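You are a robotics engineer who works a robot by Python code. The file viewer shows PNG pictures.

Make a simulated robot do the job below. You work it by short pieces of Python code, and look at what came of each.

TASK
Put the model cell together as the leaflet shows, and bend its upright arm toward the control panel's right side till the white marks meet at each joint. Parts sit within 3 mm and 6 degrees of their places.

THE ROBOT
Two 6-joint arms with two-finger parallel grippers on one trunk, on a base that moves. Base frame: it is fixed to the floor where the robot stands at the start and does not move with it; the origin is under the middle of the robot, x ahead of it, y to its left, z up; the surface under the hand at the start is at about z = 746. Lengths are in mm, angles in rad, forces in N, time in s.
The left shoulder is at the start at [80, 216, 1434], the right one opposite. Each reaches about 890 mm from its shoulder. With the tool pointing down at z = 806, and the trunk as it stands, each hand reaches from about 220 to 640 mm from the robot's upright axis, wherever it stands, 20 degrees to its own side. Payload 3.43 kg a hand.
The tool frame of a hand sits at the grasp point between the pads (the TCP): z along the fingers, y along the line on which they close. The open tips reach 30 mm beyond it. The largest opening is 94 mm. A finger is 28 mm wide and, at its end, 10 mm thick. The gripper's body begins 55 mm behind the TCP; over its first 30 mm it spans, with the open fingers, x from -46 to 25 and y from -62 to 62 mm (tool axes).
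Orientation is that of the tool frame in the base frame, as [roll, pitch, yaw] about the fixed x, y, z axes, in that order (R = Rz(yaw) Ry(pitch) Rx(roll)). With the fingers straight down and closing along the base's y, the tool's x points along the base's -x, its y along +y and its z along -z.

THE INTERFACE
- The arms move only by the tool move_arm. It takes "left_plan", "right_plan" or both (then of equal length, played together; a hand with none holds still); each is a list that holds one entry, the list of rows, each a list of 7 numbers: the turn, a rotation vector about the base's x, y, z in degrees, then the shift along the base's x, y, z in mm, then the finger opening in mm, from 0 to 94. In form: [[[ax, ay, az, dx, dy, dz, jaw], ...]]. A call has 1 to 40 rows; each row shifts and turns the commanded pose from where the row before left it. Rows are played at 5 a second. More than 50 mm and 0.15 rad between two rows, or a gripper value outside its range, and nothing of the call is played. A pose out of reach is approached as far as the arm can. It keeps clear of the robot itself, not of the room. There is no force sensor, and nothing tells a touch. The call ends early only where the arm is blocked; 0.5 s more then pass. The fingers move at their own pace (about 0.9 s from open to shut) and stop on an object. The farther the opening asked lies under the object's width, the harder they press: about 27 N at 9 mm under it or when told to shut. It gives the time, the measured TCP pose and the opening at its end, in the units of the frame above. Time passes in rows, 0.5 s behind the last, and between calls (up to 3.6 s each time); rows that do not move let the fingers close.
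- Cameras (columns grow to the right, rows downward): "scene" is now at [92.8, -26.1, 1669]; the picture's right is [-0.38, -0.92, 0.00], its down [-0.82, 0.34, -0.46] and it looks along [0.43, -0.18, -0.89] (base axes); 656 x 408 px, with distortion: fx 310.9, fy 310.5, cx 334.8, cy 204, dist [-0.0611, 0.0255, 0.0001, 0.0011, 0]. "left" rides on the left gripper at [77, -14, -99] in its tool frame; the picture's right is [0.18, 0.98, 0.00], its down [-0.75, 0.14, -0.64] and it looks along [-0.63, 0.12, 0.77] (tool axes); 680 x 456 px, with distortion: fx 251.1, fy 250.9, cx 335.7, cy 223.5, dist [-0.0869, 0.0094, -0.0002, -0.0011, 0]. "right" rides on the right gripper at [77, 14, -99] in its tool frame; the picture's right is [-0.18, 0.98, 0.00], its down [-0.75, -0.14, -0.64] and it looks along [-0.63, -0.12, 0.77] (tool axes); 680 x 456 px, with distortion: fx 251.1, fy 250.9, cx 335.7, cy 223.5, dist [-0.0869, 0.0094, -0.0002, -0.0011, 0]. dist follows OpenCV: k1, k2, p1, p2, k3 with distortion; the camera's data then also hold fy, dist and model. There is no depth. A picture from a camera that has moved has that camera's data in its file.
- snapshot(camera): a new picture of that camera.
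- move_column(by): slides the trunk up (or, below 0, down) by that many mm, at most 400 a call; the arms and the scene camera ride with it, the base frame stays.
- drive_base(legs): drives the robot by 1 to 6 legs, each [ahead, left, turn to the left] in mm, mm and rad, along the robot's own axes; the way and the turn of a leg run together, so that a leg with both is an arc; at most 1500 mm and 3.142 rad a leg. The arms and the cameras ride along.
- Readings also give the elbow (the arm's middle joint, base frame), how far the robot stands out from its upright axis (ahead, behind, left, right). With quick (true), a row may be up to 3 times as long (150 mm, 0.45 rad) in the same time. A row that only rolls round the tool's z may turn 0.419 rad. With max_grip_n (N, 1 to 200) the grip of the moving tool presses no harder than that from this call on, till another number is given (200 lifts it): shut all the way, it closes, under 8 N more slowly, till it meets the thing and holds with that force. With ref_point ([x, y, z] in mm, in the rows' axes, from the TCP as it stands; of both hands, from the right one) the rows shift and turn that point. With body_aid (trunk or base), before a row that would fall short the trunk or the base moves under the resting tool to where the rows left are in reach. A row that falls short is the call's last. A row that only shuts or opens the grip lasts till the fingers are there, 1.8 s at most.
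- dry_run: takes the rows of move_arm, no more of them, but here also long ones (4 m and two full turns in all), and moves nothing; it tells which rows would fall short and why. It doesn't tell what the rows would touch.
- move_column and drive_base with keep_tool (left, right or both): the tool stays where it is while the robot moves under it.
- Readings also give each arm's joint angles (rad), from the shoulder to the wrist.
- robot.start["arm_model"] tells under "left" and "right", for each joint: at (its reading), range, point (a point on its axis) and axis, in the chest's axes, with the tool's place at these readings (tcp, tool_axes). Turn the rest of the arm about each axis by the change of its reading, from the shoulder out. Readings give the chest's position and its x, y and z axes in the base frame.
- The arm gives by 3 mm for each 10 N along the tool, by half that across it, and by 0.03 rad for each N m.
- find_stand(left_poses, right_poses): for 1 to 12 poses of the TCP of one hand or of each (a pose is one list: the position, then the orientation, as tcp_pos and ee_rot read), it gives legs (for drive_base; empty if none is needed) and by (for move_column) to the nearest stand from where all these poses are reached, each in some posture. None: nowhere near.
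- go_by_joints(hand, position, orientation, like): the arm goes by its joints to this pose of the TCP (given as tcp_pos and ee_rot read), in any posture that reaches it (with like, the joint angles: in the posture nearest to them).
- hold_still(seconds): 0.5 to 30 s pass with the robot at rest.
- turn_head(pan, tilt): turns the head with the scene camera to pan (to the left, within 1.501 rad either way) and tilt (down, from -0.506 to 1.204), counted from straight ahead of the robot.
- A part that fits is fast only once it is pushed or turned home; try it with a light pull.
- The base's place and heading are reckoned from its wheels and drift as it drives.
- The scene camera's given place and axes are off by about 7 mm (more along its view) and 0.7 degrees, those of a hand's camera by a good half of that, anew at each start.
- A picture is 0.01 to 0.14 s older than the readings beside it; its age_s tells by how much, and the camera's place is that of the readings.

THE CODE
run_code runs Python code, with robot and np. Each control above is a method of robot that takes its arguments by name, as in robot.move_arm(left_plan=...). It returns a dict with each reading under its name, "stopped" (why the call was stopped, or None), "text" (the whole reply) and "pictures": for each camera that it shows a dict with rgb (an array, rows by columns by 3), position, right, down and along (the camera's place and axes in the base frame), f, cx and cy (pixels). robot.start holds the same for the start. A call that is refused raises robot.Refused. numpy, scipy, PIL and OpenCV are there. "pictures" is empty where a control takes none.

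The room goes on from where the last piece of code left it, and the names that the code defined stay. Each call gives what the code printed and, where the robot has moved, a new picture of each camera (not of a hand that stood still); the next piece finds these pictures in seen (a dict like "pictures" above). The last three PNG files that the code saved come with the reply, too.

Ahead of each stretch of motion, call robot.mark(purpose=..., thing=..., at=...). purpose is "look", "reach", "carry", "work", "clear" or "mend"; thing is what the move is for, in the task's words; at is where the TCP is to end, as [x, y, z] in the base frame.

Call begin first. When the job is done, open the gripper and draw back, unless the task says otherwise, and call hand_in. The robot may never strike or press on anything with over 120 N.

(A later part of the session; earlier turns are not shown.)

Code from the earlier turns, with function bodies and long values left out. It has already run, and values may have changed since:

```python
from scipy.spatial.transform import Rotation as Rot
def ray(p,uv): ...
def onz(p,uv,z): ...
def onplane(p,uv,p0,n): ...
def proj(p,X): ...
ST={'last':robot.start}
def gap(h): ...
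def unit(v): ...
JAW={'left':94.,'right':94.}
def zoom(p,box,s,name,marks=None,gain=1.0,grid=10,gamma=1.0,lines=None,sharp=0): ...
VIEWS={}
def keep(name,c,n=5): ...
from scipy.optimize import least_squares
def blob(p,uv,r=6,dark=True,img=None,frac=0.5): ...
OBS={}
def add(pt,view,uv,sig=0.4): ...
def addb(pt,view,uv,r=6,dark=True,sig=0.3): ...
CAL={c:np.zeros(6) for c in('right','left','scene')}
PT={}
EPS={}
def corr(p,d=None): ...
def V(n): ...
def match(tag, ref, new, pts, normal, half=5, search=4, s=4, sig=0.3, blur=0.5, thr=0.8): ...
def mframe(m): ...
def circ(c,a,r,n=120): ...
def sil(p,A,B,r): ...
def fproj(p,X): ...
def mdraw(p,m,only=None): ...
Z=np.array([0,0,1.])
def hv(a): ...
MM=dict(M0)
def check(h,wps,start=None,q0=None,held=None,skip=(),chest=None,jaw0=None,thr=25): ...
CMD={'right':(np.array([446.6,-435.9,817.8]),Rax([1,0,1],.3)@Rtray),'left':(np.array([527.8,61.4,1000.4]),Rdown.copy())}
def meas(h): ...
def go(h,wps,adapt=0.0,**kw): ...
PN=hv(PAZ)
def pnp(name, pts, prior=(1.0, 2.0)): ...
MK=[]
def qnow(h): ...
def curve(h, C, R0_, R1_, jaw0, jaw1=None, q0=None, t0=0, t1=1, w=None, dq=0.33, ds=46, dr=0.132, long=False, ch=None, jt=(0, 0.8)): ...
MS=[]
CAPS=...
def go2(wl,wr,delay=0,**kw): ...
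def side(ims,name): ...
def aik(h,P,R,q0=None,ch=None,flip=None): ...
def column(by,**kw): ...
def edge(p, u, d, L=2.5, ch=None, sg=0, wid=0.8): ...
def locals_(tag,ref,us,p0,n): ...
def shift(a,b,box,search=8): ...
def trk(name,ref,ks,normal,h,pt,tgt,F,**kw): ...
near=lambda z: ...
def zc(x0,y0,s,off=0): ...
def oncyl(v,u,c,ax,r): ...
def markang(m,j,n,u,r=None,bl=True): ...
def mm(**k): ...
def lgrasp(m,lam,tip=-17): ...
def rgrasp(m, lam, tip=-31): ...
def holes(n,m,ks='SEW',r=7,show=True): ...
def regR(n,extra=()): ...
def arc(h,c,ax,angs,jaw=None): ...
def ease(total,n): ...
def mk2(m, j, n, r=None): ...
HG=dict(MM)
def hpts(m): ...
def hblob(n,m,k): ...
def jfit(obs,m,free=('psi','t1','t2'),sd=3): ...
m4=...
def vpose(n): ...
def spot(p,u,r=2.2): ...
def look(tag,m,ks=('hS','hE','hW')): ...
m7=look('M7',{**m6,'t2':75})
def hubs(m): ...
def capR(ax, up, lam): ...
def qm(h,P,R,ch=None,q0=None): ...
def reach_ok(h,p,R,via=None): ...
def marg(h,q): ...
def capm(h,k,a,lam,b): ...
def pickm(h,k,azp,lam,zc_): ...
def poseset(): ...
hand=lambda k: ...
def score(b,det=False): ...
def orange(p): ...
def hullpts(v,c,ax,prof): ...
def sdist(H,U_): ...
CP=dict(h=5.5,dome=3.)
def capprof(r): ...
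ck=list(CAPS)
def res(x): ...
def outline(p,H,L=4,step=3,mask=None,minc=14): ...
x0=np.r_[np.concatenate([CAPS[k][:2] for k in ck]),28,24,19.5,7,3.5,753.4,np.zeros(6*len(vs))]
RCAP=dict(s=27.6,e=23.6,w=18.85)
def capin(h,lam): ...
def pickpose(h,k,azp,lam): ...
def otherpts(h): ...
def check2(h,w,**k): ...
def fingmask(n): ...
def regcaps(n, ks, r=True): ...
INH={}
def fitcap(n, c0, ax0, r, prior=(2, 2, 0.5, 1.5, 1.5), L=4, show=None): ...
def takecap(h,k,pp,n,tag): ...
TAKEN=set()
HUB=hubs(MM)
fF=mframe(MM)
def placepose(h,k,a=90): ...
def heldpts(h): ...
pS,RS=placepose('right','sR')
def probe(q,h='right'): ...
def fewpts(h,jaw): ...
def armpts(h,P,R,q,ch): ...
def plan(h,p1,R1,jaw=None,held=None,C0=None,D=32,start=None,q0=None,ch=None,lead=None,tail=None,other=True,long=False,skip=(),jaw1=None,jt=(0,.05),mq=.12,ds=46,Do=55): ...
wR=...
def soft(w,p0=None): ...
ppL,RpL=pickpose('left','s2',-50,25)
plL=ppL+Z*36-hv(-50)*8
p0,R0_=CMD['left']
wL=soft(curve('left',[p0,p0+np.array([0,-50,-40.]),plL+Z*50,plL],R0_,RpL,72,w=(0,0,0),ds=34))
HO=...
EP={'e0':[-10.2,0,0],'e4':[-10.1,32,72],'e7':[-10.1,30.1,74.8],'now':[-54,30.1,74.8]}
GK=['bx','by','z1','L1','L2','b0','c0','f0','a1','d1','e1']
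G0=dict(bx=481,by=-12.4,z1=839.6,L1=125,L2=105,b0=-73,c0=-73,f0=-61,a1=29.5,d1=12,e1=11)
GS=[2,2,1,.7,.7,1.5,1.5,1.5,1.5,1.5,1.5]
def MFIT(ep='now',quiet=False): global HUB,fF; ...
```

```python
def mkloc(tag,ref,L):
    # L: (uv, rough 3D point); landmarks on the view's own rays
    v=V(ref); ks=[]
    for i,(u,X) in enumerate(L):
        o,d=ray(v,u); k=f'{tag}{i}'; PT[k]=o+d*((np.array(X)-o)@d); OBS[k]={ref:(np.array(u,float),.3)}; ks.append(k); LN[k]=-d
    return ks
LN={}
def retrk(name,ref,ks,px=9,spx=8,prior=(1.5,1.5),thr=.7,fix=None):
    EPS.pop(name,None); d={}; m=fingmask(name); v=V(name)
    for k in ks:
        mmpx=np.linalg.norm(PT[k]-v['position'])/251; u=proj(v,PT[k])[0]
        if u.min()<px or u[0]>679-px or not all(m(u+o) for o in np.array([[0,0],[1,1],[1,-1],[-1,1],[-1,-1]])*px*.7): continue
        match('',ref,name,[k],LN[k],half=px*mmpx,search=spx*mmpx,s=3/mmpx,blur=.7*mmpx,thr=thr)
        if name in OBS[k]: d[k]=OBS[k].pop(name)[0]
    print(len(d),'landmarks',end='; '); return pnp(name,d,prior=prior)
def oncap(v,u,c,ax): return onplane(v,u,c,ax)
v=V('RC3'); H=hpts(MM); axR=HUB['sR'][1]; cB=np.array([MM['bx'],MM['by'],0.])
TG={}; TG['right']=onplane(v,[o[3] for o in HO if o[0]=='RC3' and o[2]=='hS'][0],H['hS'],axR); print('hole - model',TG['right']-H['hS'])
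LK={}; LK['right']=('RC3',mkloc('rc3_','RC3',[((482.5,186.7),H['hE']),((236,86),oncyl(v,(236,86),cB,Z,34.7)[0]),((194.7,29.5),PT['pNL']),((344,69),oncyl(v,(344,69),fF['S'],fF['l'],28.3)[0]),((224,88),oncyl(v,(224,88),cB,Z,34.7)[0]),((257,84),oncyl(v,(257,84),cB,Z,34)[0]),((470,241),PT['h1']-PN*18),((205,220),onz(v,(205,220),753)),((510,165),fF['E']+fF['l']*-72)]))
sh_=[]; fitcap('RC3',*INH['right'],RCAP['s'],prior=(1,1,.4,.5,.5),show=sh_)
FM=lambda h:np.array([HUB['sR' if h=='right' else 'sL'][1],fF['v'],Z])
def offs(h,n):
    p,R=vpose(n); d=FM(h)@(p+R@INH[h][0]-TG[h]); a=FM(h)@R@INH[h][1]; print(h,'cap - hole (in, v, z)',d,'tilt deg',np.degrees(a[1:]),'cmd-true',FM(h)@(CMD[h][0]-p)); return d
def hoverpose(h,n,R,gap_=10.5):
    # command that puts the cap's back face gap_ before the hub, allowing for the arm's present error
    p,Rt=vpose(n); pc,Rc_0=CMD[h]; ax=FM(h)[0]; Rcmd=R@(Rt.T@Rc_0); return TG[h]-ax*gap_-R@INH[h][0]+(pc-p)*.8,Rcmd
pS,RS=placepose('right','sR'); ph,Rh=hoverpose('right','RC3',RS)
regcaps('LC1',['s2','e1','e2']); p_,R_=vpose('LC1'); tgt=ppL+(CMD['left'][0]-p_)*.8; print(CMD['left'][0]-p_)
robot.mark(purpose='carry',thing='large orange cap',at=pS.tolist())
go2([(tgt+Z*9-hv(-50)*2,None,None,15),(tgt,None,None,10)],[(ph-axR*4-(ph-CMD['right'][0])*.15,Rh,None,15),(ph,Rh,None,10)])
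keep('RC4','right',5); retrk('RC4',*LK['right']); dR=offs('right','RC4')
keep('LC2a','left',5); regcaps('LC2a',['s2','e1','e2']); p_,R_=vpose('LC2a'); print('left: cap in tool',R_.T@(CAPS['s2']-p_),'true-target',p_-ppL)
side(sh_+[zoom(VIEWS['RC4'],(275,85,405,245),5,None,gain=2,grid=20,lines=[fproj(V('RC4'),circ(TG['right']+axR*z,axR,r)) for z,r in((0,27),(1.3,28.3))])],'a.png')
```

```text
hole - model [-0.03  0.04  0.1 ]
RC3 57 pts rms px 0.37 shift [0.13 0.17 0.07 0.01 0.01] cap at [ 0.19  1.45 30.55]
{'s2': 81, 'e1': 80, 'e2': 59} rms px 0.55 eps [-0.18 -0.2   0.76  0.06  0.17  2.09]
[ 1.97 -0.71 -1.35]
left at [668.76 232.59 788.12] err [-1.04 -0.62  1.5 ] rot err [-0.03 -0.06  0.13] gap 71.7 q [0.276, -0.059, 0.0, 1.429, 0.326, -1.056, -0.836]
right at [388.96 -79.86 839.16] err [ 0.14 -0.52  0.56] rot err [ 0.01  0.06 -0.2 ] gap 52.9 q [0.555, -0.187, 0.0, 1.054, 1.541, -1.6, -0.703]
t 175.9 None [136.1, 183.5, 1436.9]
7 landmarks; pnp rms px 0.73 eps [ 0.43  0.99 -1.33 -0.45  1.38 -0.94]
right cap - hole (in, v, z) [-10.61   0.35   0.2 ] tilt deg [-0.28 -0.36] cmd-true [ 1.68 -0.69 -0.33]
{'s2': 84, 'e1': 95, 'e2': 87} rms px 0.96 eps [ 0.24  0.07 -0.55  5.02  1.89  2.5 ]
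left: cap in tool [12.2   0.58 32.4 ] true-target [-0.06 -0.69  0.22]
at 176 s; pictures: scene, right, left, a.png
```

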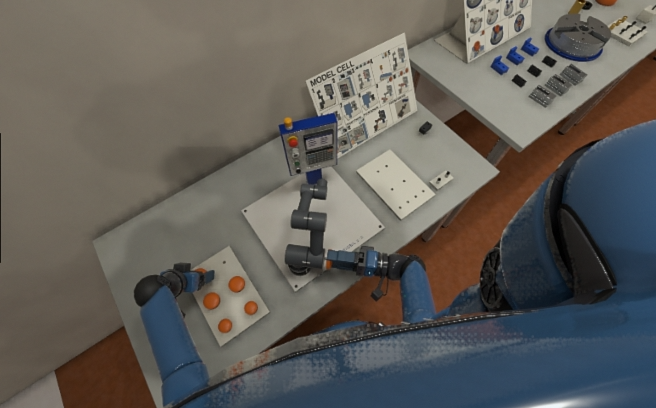

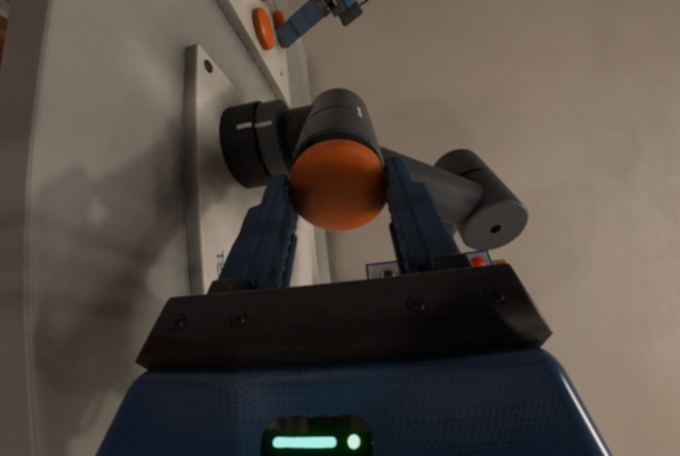

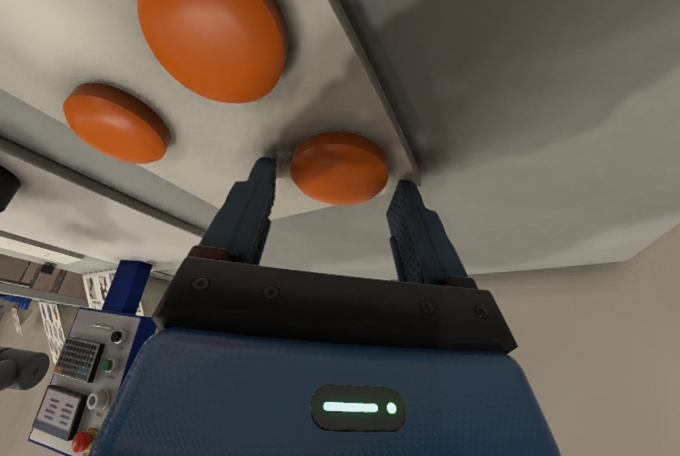

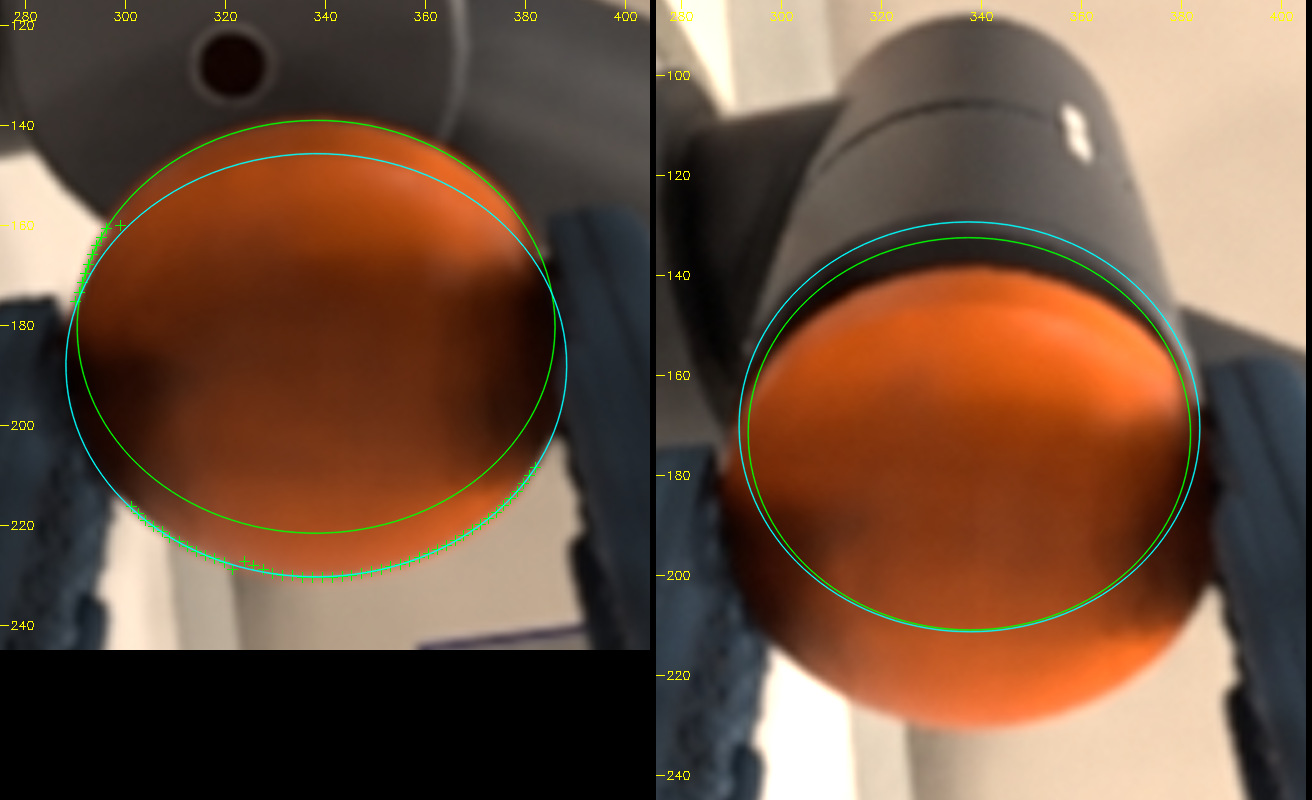

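```python
def setn(ks,ns):
    for k,n in zip(ks,ns):
        if isinstance(n,str): n=unit((PT[k]-cB)*[1,1,0]) if n=='base' else (lambda w:unit(w-fF['l']*(w@fF['l'])))(PT[k]-fF[n])
        if n is not None: LN[k]=np.array(n,float)
setn(LK['right'][1],[axR,'base',Z,'S','base','base',None,Z,axR])
retrk('RC4',*LK['right']); dR=offs('right','RC4')
vs=['LC0','LC1','LC2a','RC1','RC2a','RW3']; OC={}
for n in vs:
    for k in CAPS:
        v=V(n); X=CAPS[k]
        if (X-v['position'])@v['along']<.5*np.linalg.norm(X-v['position']) or (k=='s1' and n in('LC1','LC2a')): continue
        o=outline(VIEWS[n],hullpts(v,X,-Z,capprof(RCAP[k[0]])),L=5,step=4,mask=fingmask(n))
        if len(o)>12: OC[n,k]=o
CPX=[6.5,8.5,1.5,2.]
def capprof(r):
    h1,h2,c,d=CPX; d=d*r/24; return [(0,r),(h1,r),(h2,r-c)]+[(h2+d*(1-f*f),(r-c)*f) for f in(.85,.7,.5,.25)]
def res(x):
    CPX[:]=x[15:19]; o=[]
    for (n,k),U_ in OC.items():
        i=ck.index(k); v=corr(VIEWS[n],CAL[VIEWS[n]['cam']]+x[19+6*vs.index(n):25+6*vs.index(n)])
        o.append(sdist(hullpts(v,np.r_[x[2*i:2*i+2],753.4],-Z,capprof(x[12+'sew'.index(k[0])])),U_)/.6)
    return np.r_[np.concatenate(o),x[19:]/np.tile([.8]*3+[1.3]*3,len(vs)),(x[:19]-x0[:19])/np.r_[[1.5]*12,1,1,.3,2,2,1,2]]
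x0=np.r_[np.concatenate([CAPS[k][:2] for k in ck]),27.6,23.6,18.85,CPX,np.concatenate([EPS.get(n,np.zeros(6)) for n in vs])]
s=least_squares(res,x0,loss='soft_l1',max_nfev=25); print(s.x[:19]-np.r_[x0[:12],np.zeros(7)],'rms',.6*np.sqrt(np.mean(s.fun**2))); print(s.x[19:].reshape(-1,6))
```

```text
7 landmarks; pnp rms px 0.52 eps [ 0.39  0.77 -1.06 -0.62  1.49 -1.5 ]
right cap - hole (in, v, z) [-10.28   0.37   0.16] tilt deg [-0.27 -0.37] cmd-true [ 1.34 -0.71 -0.29]
[ 0.14  0.2   0.    0.   -0.13 -0.   -0.09 -0.07 -0.34  0.39 -0.32  0.17 27.56 23.69 18.79  8.62 11.52  2.37  2.  ] rms 0.3594339980324674
[[ 0.33  0.02  0.94 -0.02  0.6  -1.  ]
 [ 0.05 -0.06  0.23 -0.76 -0.42  0.44]
 [ 0.59 -0.13 -1.31  0.2   0.54 -0.45]
 [ 0.02 -0.25  0.57 -0.14 -0.16 -0.45]
 [-0.28  0.97  0.06 -0.15 -0.75  0.45]
 [-0.44  0.04 -1.56  0.44 -0.38 -0.12]]
at 176 s; pictures: none, as the robot has not moved
```

```python
for i,k in enumerate(ck): CAPS[k]=np.r_[s.x[2*i:2*i+2],753.4]
RCAP=dict(zip('sew',map(float,s.x[12:15]))); CPX[:]=s.x[15:19]; CP['h']=8.6
regcaps('RC2b',['e1','s2']); p_,R_=vpose('RC2b'); c0=R_.T@(CAPS['s1']-p_); print(c0); INH['right']=(fitcap('RC2b',c0,R_.T@-Z,RCAP['s'],prior=(1,1,.5,.3,.3))[0],R_.T@-Z)
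dR=offs('right','RC4')
regcaps('LC2a',['s2','e1','e2']); p_,R_=vpose('LC2a'); print('left: cap in tool',R_.T@(CAPS['s2']-p_),'true-target',p_-ppL)
LK['right']=('RC4',mkloc('rc4_','RC4',[(proj(V('RC4'),PT[k])[0],PT[k]) for k in[f'rc3_{i}' for i in(0,1,2,3,4,5)]]+[((337,106),oncyl(V('RC4'),(337,106),fF['S'],fF['l'],28.3)[0]),((520,208),fF['E']+fF['l']*-72)]))
def step(h,d,n,jaw=None):
    p,R=CMD[h]; return [(p+np.array(d)*(i+1)/n,None,jaw,50) for i in range(n)]
F=FM('right'); lat=-(F[1]*dR[1]+F[2]*dR[2])
robot.mark(purpose='work',thing='large orange cap',at=pS.tolist())
jl=2*RCAP['s']-14; p0=CMD['right'][0]
go2([(None,None,jl,50)]*4,[(p0+lat+F[0]*1,None,None,50)]+[(p0+lat+F[0]*d,None,None,50) for d in(3,5,-dR[0]-3.3)])
keep('RC5','right',5); retrk('RC5',*LK['right']); dR=offs('right','RC5')
keep('LC2b','left',5); regcaps('LC2b',['e1','e2']); p_,R_=vpose('LC2b'); c0=R_.T@(CAPS['s2']-p_); print(c0,gap('left')); sh_=[]; INH['left']=(fitcap('LC2b',c0,R_.T@-Z,RCAP['s'],prior=(1,1,.5,.3,.3),show=sh_)[0],R_.T@-Z); side(sh_,'a.png')
```

```text
{'e1': 64, 's2': 116} rms px 0.27 eps [ 0.   -0.11  0.6  -0.13  0.04 -0.09]
[ 0.48  1.62 30.47]
RC2b 94 pts rms px 0.42 shift [-0.29 -0.3  -0.05 -0.02  0.  ] cap at [ 0.19  1.33 30.42]
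right cap - hole (in, v, z) [-10.33   0.24   0.2 ] tilt deg [-0.43 -0.29] cmd-true [ 1.34 -0.71 -0.29]
{'s2': 87, 'e1': 96, 'e2': 86} rms px 0.41 eps [ 0.59 -0.13 -1.29  0.1   0.34 -0.24]
left: cap in tool [12.52  0.42 33.02] true-target [-0.3  -0.25  0.91]
left at [668.66 232.69 787.91] err [-1.14 -0.52  1.29] rot err [-0.02 -0.03  0.13] gap 53.9 q [0.276, -0.059, 0.0, 1.428, 0.326, -1.056, -0.836]
right at [393.23 -76.07 839.07] err [-1.14 -1.06  0.67] rot err [ 0.09 -0.06 -0.16] gap 52.9 q [0.518, -0.187, 0.0, 1.049, 1.566, -1.574, -0.707]
t 177.0 None [136.1, 183.6, 1436.9]
8 landmarks; pnp rms px 0.13 eps [ 0.32 -0.19  0.45 -0.17  0.75 -1.38]
right cap - hole (in, v, z) [-3.72 -0.57 -0.23] tilt deg [-0.49 -0.16] cmd-true [ 1.76 -0.17  0.01]
{'e1': 94, 'e2': 86} rms px 0.31 eps [ 0.66 -0.45 -1.14  0.15  0.06  0.07]
[12.21  0.34 32.62] 53.9
LC2b 96 pts rms px 0.32 shift [ 0.07  0.03  0.03 -0.04 -0.03] cap at [12.28  0.37 32.61]
at 177 s; pictures: scene, right, left, a.png
```

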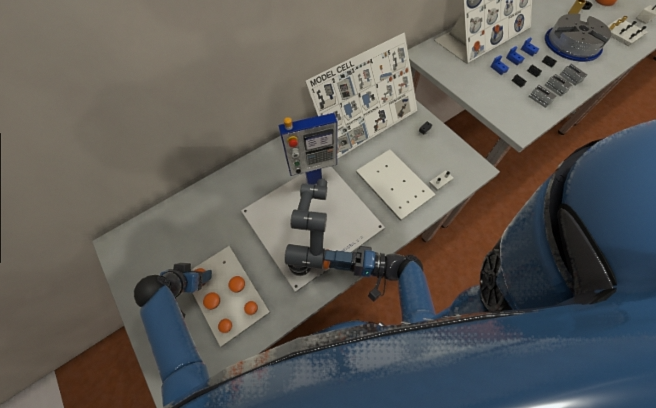

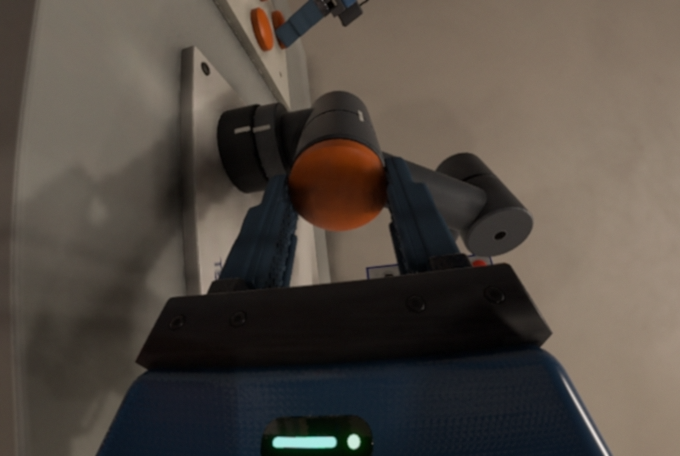

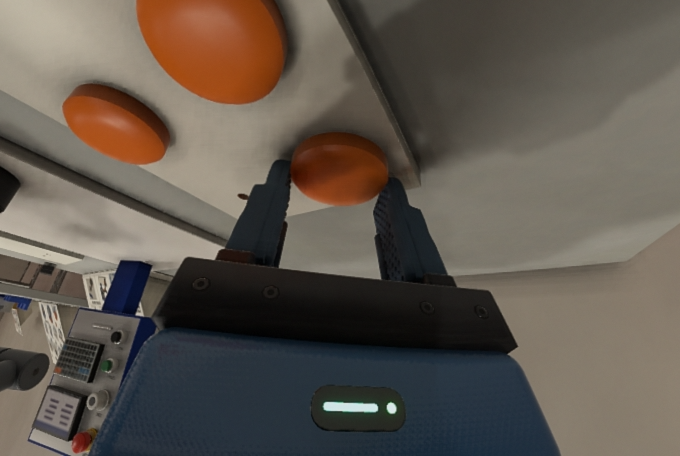

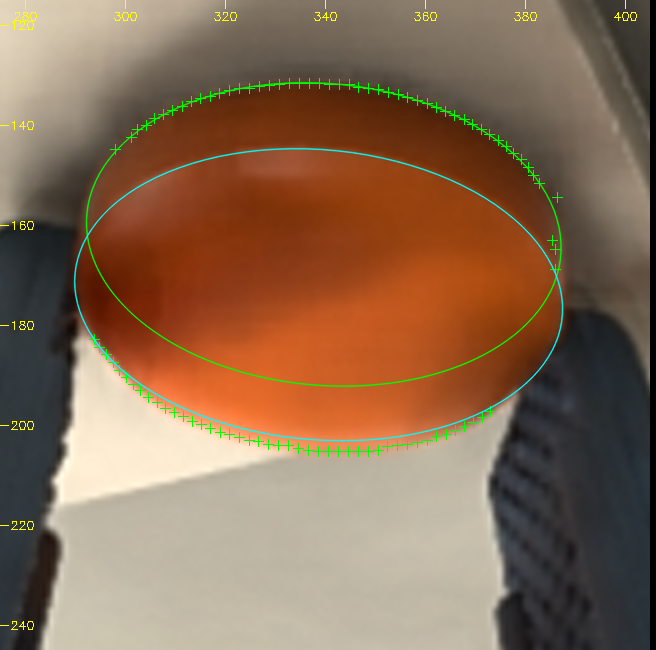

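```python
TAKEN.add('s2')
pSL,RSL=placepose('left','sL',80); axL=HUB['sL'][1]; lkL=pSL-axL*36+Z*3
p0,R0_=CMD['left']; p1=p0+Z*12
wL=[(p0+Z*5,R0_,None,50),(p1,R0_,None,50)]+soft(plan('left',lkL,RSL,held=heldpts('left'),start=(p1,R0_),lead=Z,C0=[p1+Z*50,(p1+lkL)/2+Z*50,lkL-axL*40+Z*15]))
check2('left',wL,held=heldpts('left'),thr=35); print(marg('left',aik('left',pSL,RSL,qnow('left'))))
robot.mark(purpose='work',thing='large orange cap',at=pS.tolist())
go2(wL,step('right',F[0]*(-dR[0]+5),3))
keep('RC6','right',5); retrk('RC6',*LK['right']); dR=offs('right','RC6')
keep('LC3','left',6); keep('SC3','scene',6); u=proj(V('SC3'),fF['S'])[0]
side([zoom(VIEWS['LC3'],(170,0,520,260),3,None,gain=2,grid=20,lines=mdraw(V('LC3'),MM,only=('sA','eB','wA'))),zoom(VIEWS['SC3'],(u[0]-20,u[1]-25,u[0]+40,u[1]+25),7,None,gain=1.5)],'a.png')
```

```text
plan: length 236 top z 857 margin -0.30 near [(2, 'tray', 0), (12, 'table', 0), (33, 'turret', 25), (36, 'sA', 25), (89, 'eB', 25)]
curve 14 rows, bow [-0.22  0.15 -0.16] pen 1.42
ik fail row 14 99
ik fail row 15 99
ik fail row 15 99
ik fail row 16 99
ik fail row 16 99
17 rows; max dq/row 0.66; limit margin -0.09; q end [ 0.11  0.48  0.   -0.05  1.38 -1.64 -0.73] 
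  near: [((-9.9, 0), ('held', 'tray')), ((-6.0, 0), ('finger', 'tray')), ((-4.6, 0), ('held', 'table')), ((4.0, 0), ('finger', 'table')), ((25.8, 16), ('fore', 'tray')), ((26.2, 16), ('held', 'turret')), ((29.0, 16), ('held', 'sA')), ((32.5, 16), ('body', 'tray')), ((34.5, 16), ('finger', 'turret'))]
  margin -0.3 joint 3 row 16
[[ 1.84  1.61  1.75 -0.25  1.42  0.43  2.26]]
left at [564.57  62.54 854.96] err [ 4.41 14.41 11.39] rot err [ 0.57 -2.61 -1.74] gap 53.9 q [0.143, 0.494, 0.0, 0.239, 1.311, -1.662, -0.738]
right at [395.89 -74.3  839.28] err [-5.53 -4.42  0.88] rot err [ 0.01  0.09 -0.21] gap 52.9 q [0.497, -0.188, 0.0, 1.056, 1.576, -1.553, -0.7]
t 181.0 None [132.9, 181.3, 1438.4]
8 landmarks; pnp rms px 0.28 eps [ 0.27  1.3  -0.35 -0.33  0.94 -1.31]
right cap - hole (in, v, z) [-1.04 -0.57 -0.25] tilt deg [-0.46 -0.31] cmd-true [ 7.81 -0.15 -0.05]
at 181 s; pictures: scene, left, a.png
```

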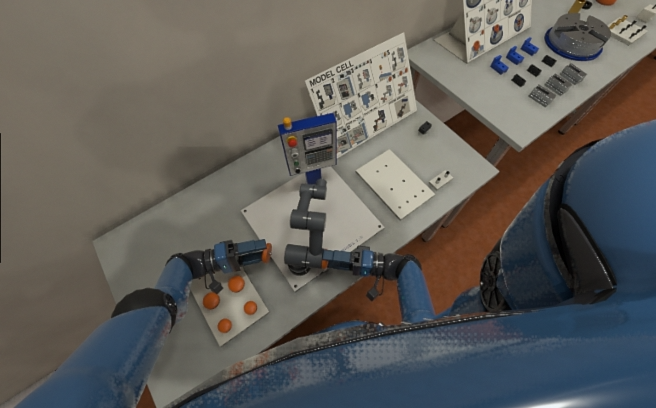

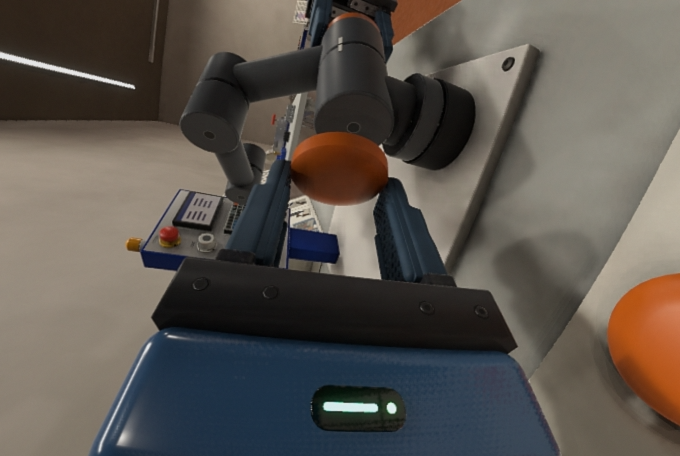

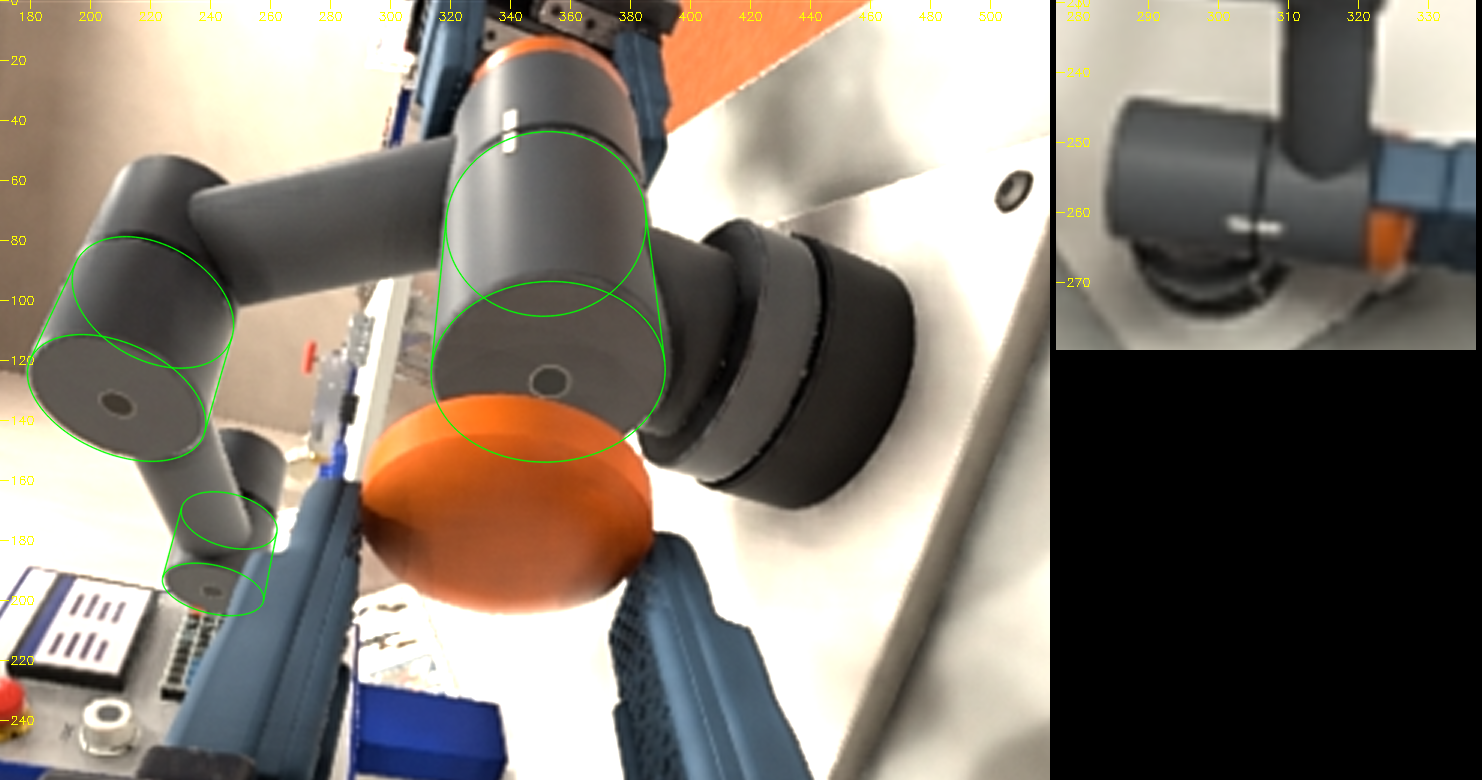

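```python
print([l for l in ST['last']['text'].split('\n') if 'reach' in l]); CMD['left']=meas('left')
for k in('sL','eL','wL'):
  for a in(20,30,40,50,60,70):
    p,R=placepose('left',k,a); q=aik('left',np.array([p+axL*4,p-axL*12,p-axL*35]),np.array([R]*3),qnow('left')); print(k,a,marg('left',q).min(1),marg('left',q).argmin(1),q[0])
side([zoom(VIEWS['RC5'],(285,115,395,175),6,None,gain=2.2),zoom(VIEWS['RC6'],(285,115,395,175),6,None,gain=2.2)],'a.png'); print(shift(VIEWS['RC4'],VIEWS['RC6'],(300,205,375,238),3))
```

```text
['left hand out of reach, approached as far as the arm can: row 16 (row 16: the arm is stretched; short by 9.0 mm and 0.017 rad)']
sL 20 [0.38 0.36 0.35] [5 5 5] [-0.05  0.32 -0.    0.75  1.07 -1.63  0.62]
sL 30 [0.41 0.39 0.37] [5 5 5] [-0.03  0.29 -0.    0.78  1.12 -1.6   0.45]
sL 40 [0.43 0.41 0.38] [5 5 3] [-0.02  0.27 -0.    0.78  1.18 -1.58  0.27]
sL 50 [0.44 0.42 0.34] [5 5 3] [-0.    0.26 -0.    0.74  1.25 -1.56  0.06]
sL 60 [0.42 0.36 0.22] [3 3 3] [ 0.01  0.28  0.    0.67  1.32 -1.56 -0.15]
sL 70 [ 0.29  0.19 -0.27] [3 3 3] [ 0.02  0.32  0.    0.54  1.38 -1.57 -0.4 ]
eL 20 [0.29 0.26 0.23] [5 5 5] [-0.14  0.33 -0.    1.13  1.13 -1.72  0.99]
eL 30 [0.34 0.31 0.28] [5 5 5] [-0.13  0.29 -0.    1.16  1.18 -1.67  0.83]
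eL 40 [0.38 0.36 0.32] [5 5 5] [-0.12  0.26 -0.    1.18  1.23 -1.62  0.66]
eL 50 [0.42 0.39 0.35] [5 5 5] [-0.11  0.23 -0.    1.17  1.29 -1.59  0.48]
eL 60 [0.45 0.42 0.38] [5 5 5] [-0.1   0.22 -0.    1.15  1.36 -1.56  0.28]
eL 70 [0.46 0.43 0.39] [5 5 5] [-0.09  0.21 -0.    1.11  1.43 -1.54  0.07]
wL 20 [-0.38 -0.4  -0.44] [3 3 3] [-0.21  0.81 -0.   -0.13  1.15 -1.48  0.63]
wL 30 [-0.34 -0.36 -0.4 ] [3 3 3] [-0.2   0.79 -0.   -0.09  1.21 -1.44  0.45]
wL 40 [-0.32 -0.34 -0.38] [3 3 3] [-0.2   0.77 -0.   -0.07  1.28 -1.41  0.26]
wL 50 [-0.31 -0.34 -0.37] [3 3 3] [-0.19  0.75 -0.   -0.06  1.35 -1.4   0.07]
wL 60 [-0.33 -0.35 -0.39] [3 3 3] [-0.18  0.73 -0.   -0.08  1.43 -1.4  -0.13]
wL 70 [-0.36 -0.38 -0.42] [3 3 3] [-0.18  0.71 -0.   -0.11  1.5  -1.42 -0.32]
(array([0.  , 0.12]), np.float32(0.99953514))
at 181 s; pictures: a.png
```

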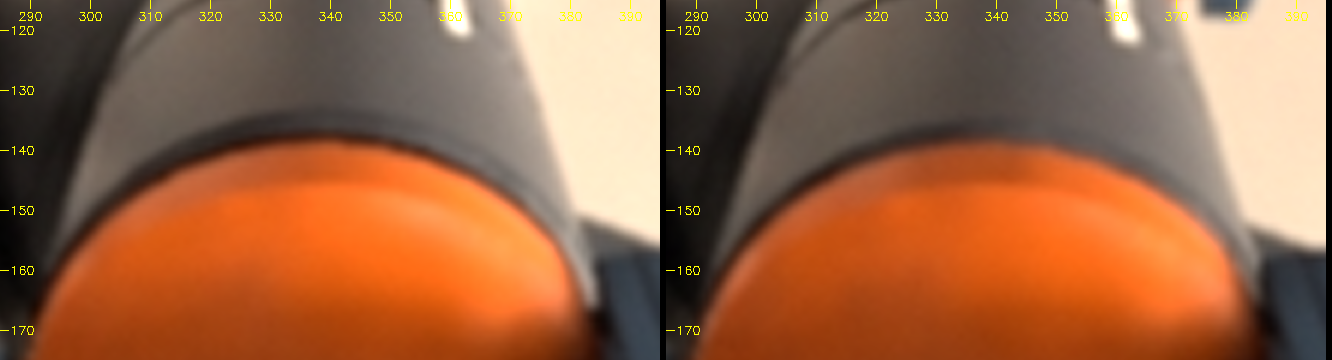

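```python
add('pNL','LC3',blob(VIEWS['LC3'],(508.3,64),11))
match('','LN2','LC3',[k for k in MS if 'LN2' in OBS[k]],PN,half=7,search=4,thr=.7,blur=.9)
HO+=[('LC3','now','gS',blob(VIEWS['LC3'],(353.3,127.2),9)),('LC3','now','gE',blob(VIEWS['LC3'],(209,134.5),8)),('LC3','now','gW',blob(VIEWS['LC3'],(240.7,196.8),4.5))]
zoom(VIEWS['LC3'],(335,112,372,142),20,'a.png',gain=2.5,marks=[HO[-3][3]])
TGR0=TG['right'].copy(); eR3=EPS['RC3'].copy()
MFIT(quiet=True); print(EPS['LC3']); EPS['RC3']=eR3
v=V('LC3'); H=hpts(MM); axL=HUB['sL'][1]; TG['left']=onplane(v,HO[-3][3],H['gS'],axL); print('hole - model',TG['left']-H['gS'])
fitcap('LC3',*INH['left'],RCAP['s'],prior=(1,1,.4,.5,.5));
```

```text
no ms1 0.68125653
now [-53.96  29.73  74.73] sd [0.2  0.15 0.23]
{'bx': (480.6, 0.4), 'by': (-12.9, 0.5), 'z1': (839.6, 0.3), 'L1': (125.2, 0.2), 'L2': (105.2, 0.2), 'b0': (-73.8, 0.7), 'c0': (-73.4, 0.7), 'f0': (-60.6, 0.8), 'a1': (29.5, 0.7), 'd1': (12.1, 0.6), 'e1': (10.6, 0.7)}
resid>0.5 []
[-0.43 -0.28  1.55  0.34  0.88  0.25]
hole - model [-0.05  0.07 -0.07]
LC3 67 pts rms px 0.70 shift [-0.18  0.08  0.02  0.2  -0.2 ] cap at [12.13  0.45 32.71]
at 181 s; pictures: a.png
```

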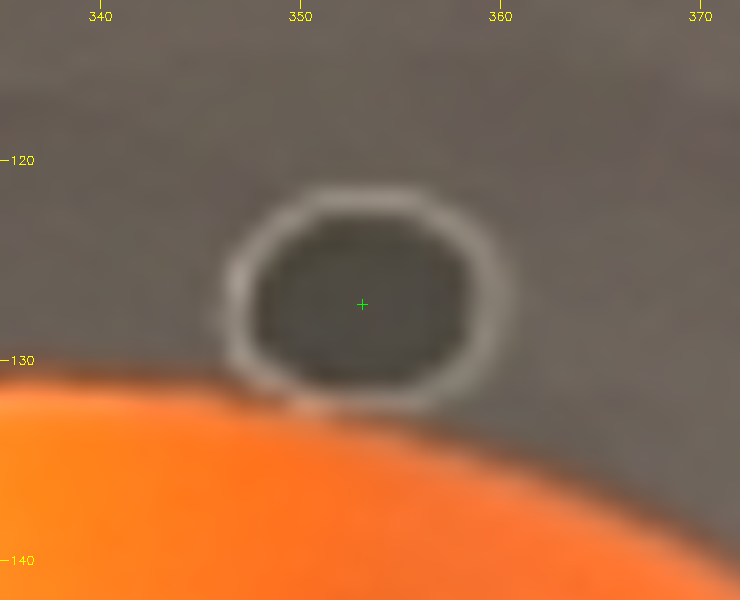

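```python
LK['left']=('LC3',mkloc('lc3_','LC3',[((209,134.5),H['gE']),((339.7,44),oncyl(v,(339.7,44),fF['S'],fF['l'],28.3)[0]),((508.3,64),PT['pNL']),((240.7,196.8),H['gW']),((206,238),PT['h2']-PN*17),((196,210),PT['ms2']),((436,82),oncyl(v,(436,82),cB,Z,34.5)[0]),((366,45),oncyl(v,(366,45),fF['S'],fF['l'],28.3)[0])]))
setn(LK['left'][1],[axL,'S',Z,axL,None,PN,None,'S']); LK['left']=('LC3',[k for k in LK['left'][1] if k not in('lc3_6','lc3_7')])
pSL,RSL=placepose('left','sL',58); ph,Rh=hoverpose('left','LC3',RSL,11.3)
p0,R0_=CMD['left']; wL=soft(curve('left',[p0,ph-axL*14,ph],R0_,Rh,JAW['left'],w=(0,0,0),ds=12,t1=.8))
check2('left',wL,held=heldpts('left'),thr=20); mL=marg('left',aik('left',np.array([x[0] for x in wL]),np.array([x[1] for x in wL]),qnow('left'))).min(1); print(mL)
C0R=np.array([1.7,-.15,0]); F=FM('right'); p_,R_=vpose('RC6'); freeR=p_+F.T@C0R
if mL[1:].min()>0:
    robot.mark(purpose='carry',thing='large orange cap',at=pSL.tolist())
    go2(wL,[(freeR-F[0]*1.4,None,None,4)],delay=-(len(wL)-2))
    keep('RC7','right',4); retrk('RC7',*LK['right']); d1=offs('right','RC7')
    go('right',[(freeR+F[0]*3.5,None,None,8)])
    keep('LC4','left',5); retrk('LC4',*LK['left']); dL=offs('left','LC4')
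    zoom(VIEWS['LC4'],(275,65,405,225),6,'a.png',gain=1.8,grid=20,lines=[fproj(V('LC4'),circ(TG['left']+axL*z,axL,r)) for z,r in((-.8,27),(.5,28.3))]);
```

```text
curve 4 rows, bow [0 0 0] pen 0.00
5 rows; max dq/row 0.17; limit margin 0.32; q end [ 0.04  0.31  0.    0.63  1.28 -1.58 -0.14] 
  near: [((2.9, 4), ('held', 'turret')), ((4.9, 4), ('held', 'sA')), ((12.0, 4), ('finger', 'turret')), ((13.5, 4), ('finger', 'sA')), ((18.3, 4), ('held', 'base'))]
  margin 0.15 joint 3 row 0
[0.15 0.24 0.32 0.36 0.38]
left at [540.63  34.3  840.74] err [-0.17  0.59 -0.57] rot err [0.18 0.04 0.16] gap 53.9 q [0.035, 0.309, 0.0, 0.63, 1.286, -1.571, -0.134]
right at [395.39 -73.61 839.46] err [0.04 0.68 1.01] rot err [-0.04  0.17 -0.22] gap 52.9 q [0.506, -0.19, 0.0, 1.058, 1.571, -1.56, -0.7]
t 183.1 None [134.2, 185.5, 1438.0]
no rc4_3 0.6570987
7 landmarks; pnp rms px 0.14 eps [ 0.41  1.28 -0.26 -0.35  0.33 -1.51]
right cap - hole (in, v, z) [-1.17 -0.6   0.08] tilt deg [-0.43 -0.42] cmd-true [ 0.43 -0.12 -0.39]
right at [395.72 -74.24 839.38] err [-3.6  -2.83  0.93] rot err [-0.02  0.19 -0.21] gap 52.9 q [0.494, -0.19, 0.0, 1.059, 1.576, -1.55, -0.698] t 183.6 chest z 1437.9
no lc3_3 0.40831205
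5 landmarks; pnp rms px 0.22 eps [-0.2   0.43 -0.1  -0.03  0.3   0.78]
left cap - hole (in, v, z) [-10.14   0.92   0.47] tilt deg [ 0.11 -0.17] cmd-true [-1.75 -0.94 -0.57]
at 184 s; pictures: scene, left, a.png
```

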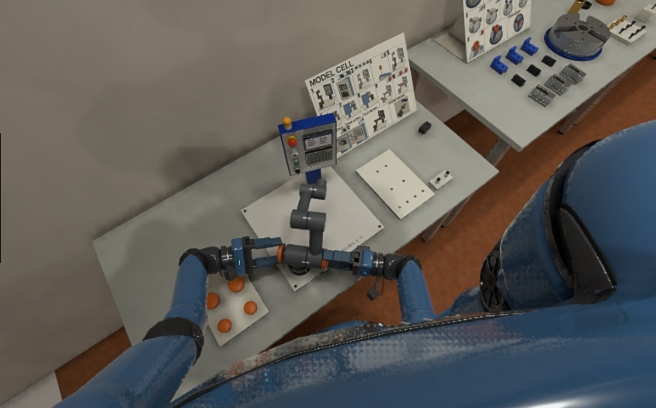

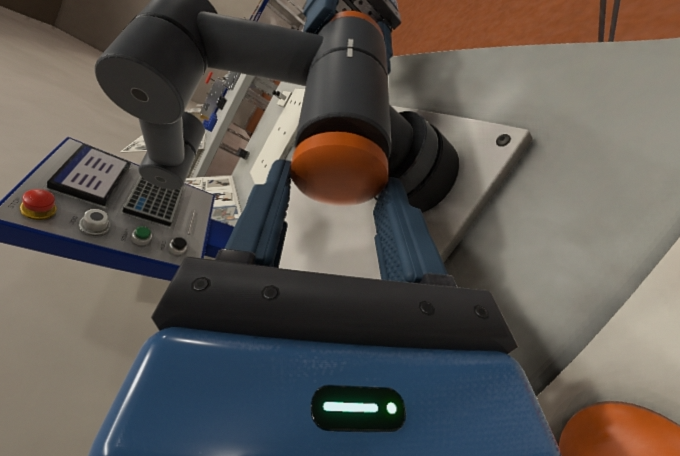

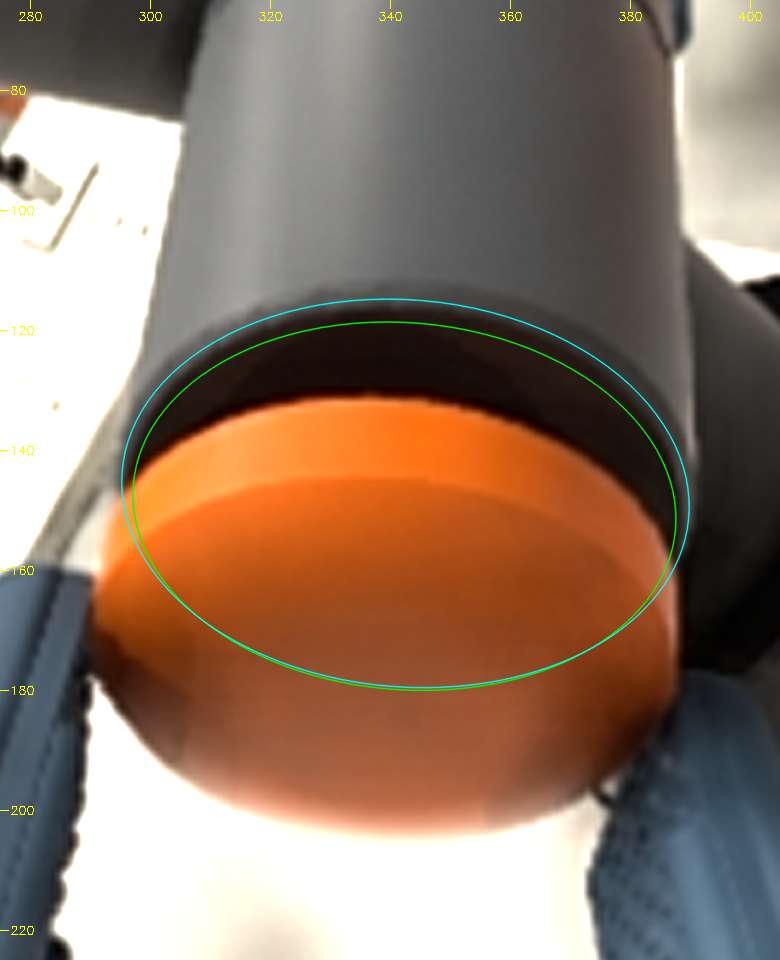

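```python
def rebase(h,n,tag,extra=()):
    ref,ks=LK[h]; v=V(n); m=fingmask(n); L=[(proj(v,PT[k])[0],PT[k],LN[k]) for k in ks]; L=[x for x in L if m(x[0]) and x[0].min()>9 and x[0][0]<670]
    new=mkloc(tag,n,[(u,X) for u,X,_ in L]+list(extra))
    for k,x in zip(new,L): LN[k]=x[2]
    LK[h]=(n,new)
v=V('LC4'); rebase('left','LC4','lc4_',[((38,203),PT['h1']-PN*18),((142,236),PT['h3']-PN*12),((152,203),PT['mk53'])]); LK['left'][1].remove('lc4_3')
F=FM('left'); lat=-(F[1]*dL[1]+F[2]*dL[2])*.9; p0=CMD['left'][0]
robot.mark(purpose='work',thing='large orange cap',at=pSL.tolist())
go('left',[(p0+lat+F[0]*d,None,None,50) for d in(0,1.5,3,4.6,-dL[0]-3.9)])
keep('LC5','left',5); retrk('LC5',*LK['left']); dL=offs('left','LC5'); print(shift(VIEWS['LC4'],VIEWS['LC5'],(310,140,370,208),3))
```

```text
left at [537.86  32.22 841.39] err [2.59 1.5  0.5 ] rot err [0.04 0.09 0.02] gap 53.9 q [0.028, 0.302, 0.0, 0.639, 1.292, -1.569, -0.131] t 184.9 chest z 1438.3
8 landmarks; pnp rms px 0.05 eps [-0.26 -0.39  1.33 -0.18  0.13 -0.15]
left cap - hole (in, v, z) [-7.74 -0.47  0.18] tilt deg [0.04 0.08] cmd-true [ 2.1  -0.42 -0.55]
(array([0., 0.]), np.float32(0.9994157))
at 185 s; pictures: scene
```

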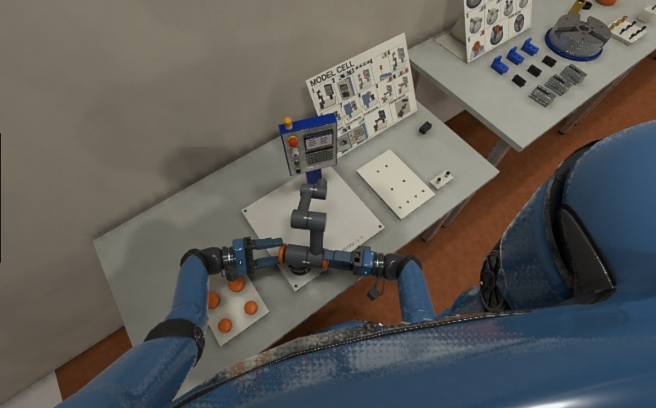

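```python
keep('RC8','right',8); retrk('RC8',*LK['right']); keep('SC5','scene',20)
p_,R_=vpose('LC5'); cc=p_+R_@INH['left'][0]; ac=R_@INH['left'][1]
u=proj(V('SC5'),fF['S'])[0]
d_={k:blob(VIEWS['SC5'],proj(V('SC5'),PT[k])[0],3.5) for k in('pFL','pNL','pNR','th1','th2','ts1','ts2','tb','tg','tw')}; pnp('SC5',d_)
side([zoom(VIEWS['RC8'],(300,75,380,125),9,None,gain=1.8,lines=[fproj(V('RC8'),circ(cc-ac*8.6,ac,27.56)),fproj(V('RC8'),circ(TG['left']+axL*1.5,axL,28.6))]),zoom(VIEWS['LC5'],(285,105,395,175),6.5,None,gain=1.8)],'a.png')
zoom(VIEWS['SC5'],(u[0]-28,u[1]-18,u[0]+38,u[1]+20),18,'b.png',gain=1.5,grid=5);
```

```text
no rc4_3 0.6587355
7 landmarks; pnp rms px 0.12 eps [ 0.55  1.33 -0.23 -0.32  0.2  -1.34]
pnp rms px 0.07 eps [ 0.09 -0.03  0.26  0.08  0.11 -0.39]
at 185 s; pictures: a.png, b.png
```

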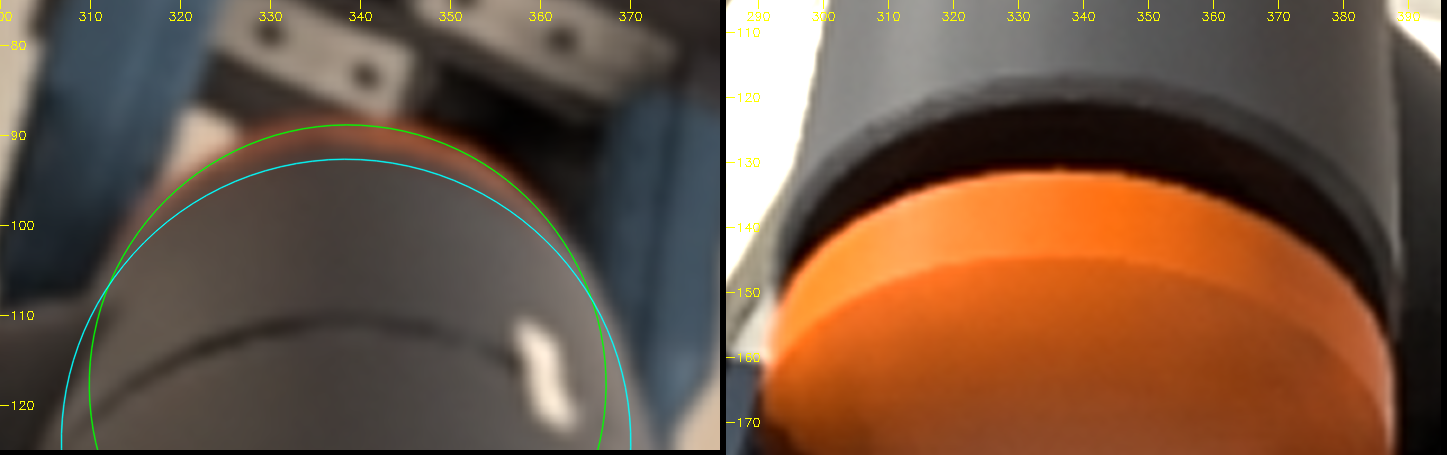

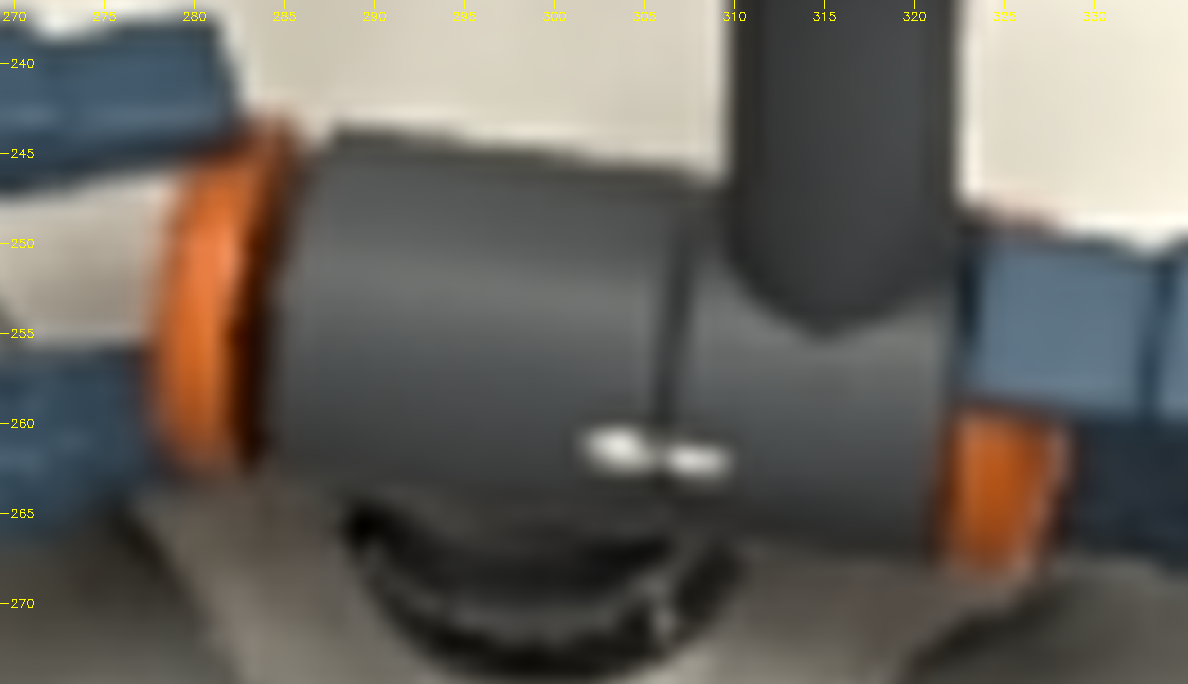

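```python
def arcpts(v,c,ax,r,a0,a1,n,toward=None):
    w=(v['position']-c) if toward is None else toward; e1=unit(w-ax*(w@ax)); e2=np.cross(ax,e1); t=np.radians(np.linspace(a0,a1,n))[:,None]; return c+r*(e1*np.cos(t)+e2*np.sin(t))
def snapedge(n,X,L=2.5,sg=0,ch=None,off=0):
    U_=fproj(V(n),X); T=np.gradient(U_,axis=0); N=np.stack([T[:,1],-T[:,0]],1); N/=np.linalg.norm(N,axis=1,keepdims=True)
    if N[len(N)//2,1]<0 and abs(N[len(N)//2,1])>abs(N[len(N)//2,0]) or (N[len(N)//2,0]<0 and abs(N[len(N)//2,1])<=abs(N[len(N)//2,0])): N=-N
    return np.array([edge(VIEWS[n],u+nn*off,nn,L,ch=ch,sg=sg) for u,nn in zip(U_,N)])
c=TG['left']; EG=[]
EG.append(('LC3','in',snapedge('LC3',arcpts(V('LC3'),c,axL,28,-50,50,11),1.5,sg=-1)))
EG.append(('LC5','in',snapedge('LC5',arcpts(V('LC5'),c,axL,28,-55,55,11),2,sg=-1)))
EG.append(('LC5','cap0',snapedge('LC5',arcpts(V('LC5'),cc,ac,27.56,-60,60,13),2,sg=1,ch=np.array([1.,0,0]))))
EG.append(('RC8','out',snapedge('RC8',arcpts(V('RC8'),c+axL*1.5,axL,28.8,-35,35,9),2,sg=-1,ch=np.array([1.,0,-1]),off=-1)))
EG.append(('RC8','cap1',snapedge('RC8',arcpts(V('RC8'),cc-ac*8.6,ac,27.56,-15,35,7),2,sg=1,ch=np.array([1.,0,-1]),off=-1.3)))
for n,sp in(('LC3',(6,50)),('LC5',(6,45))):
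    for i,S_l in enumerate(sil(V(n),c+axL*sp[0],c+axL*sp[1],28.7)):
        u=fproj(V(n),S_l)[0]
        EG.append((n,'sil',snapedge(n,S_l[::3],2)))
ims=[zoom(VIEWS[n],b,s_,None,gain=1.8,marks=np.vstack([e for m,k,e in EG if m==n])) for n,b,s_ in(('LC3',(305,40,400,135),5),('LC5',(285,60,400,165),4.5),('RC8',(310,75,370,115),8))]; side(ims,'a.png')
```

```text
at 185 s; pictures: a.png
```

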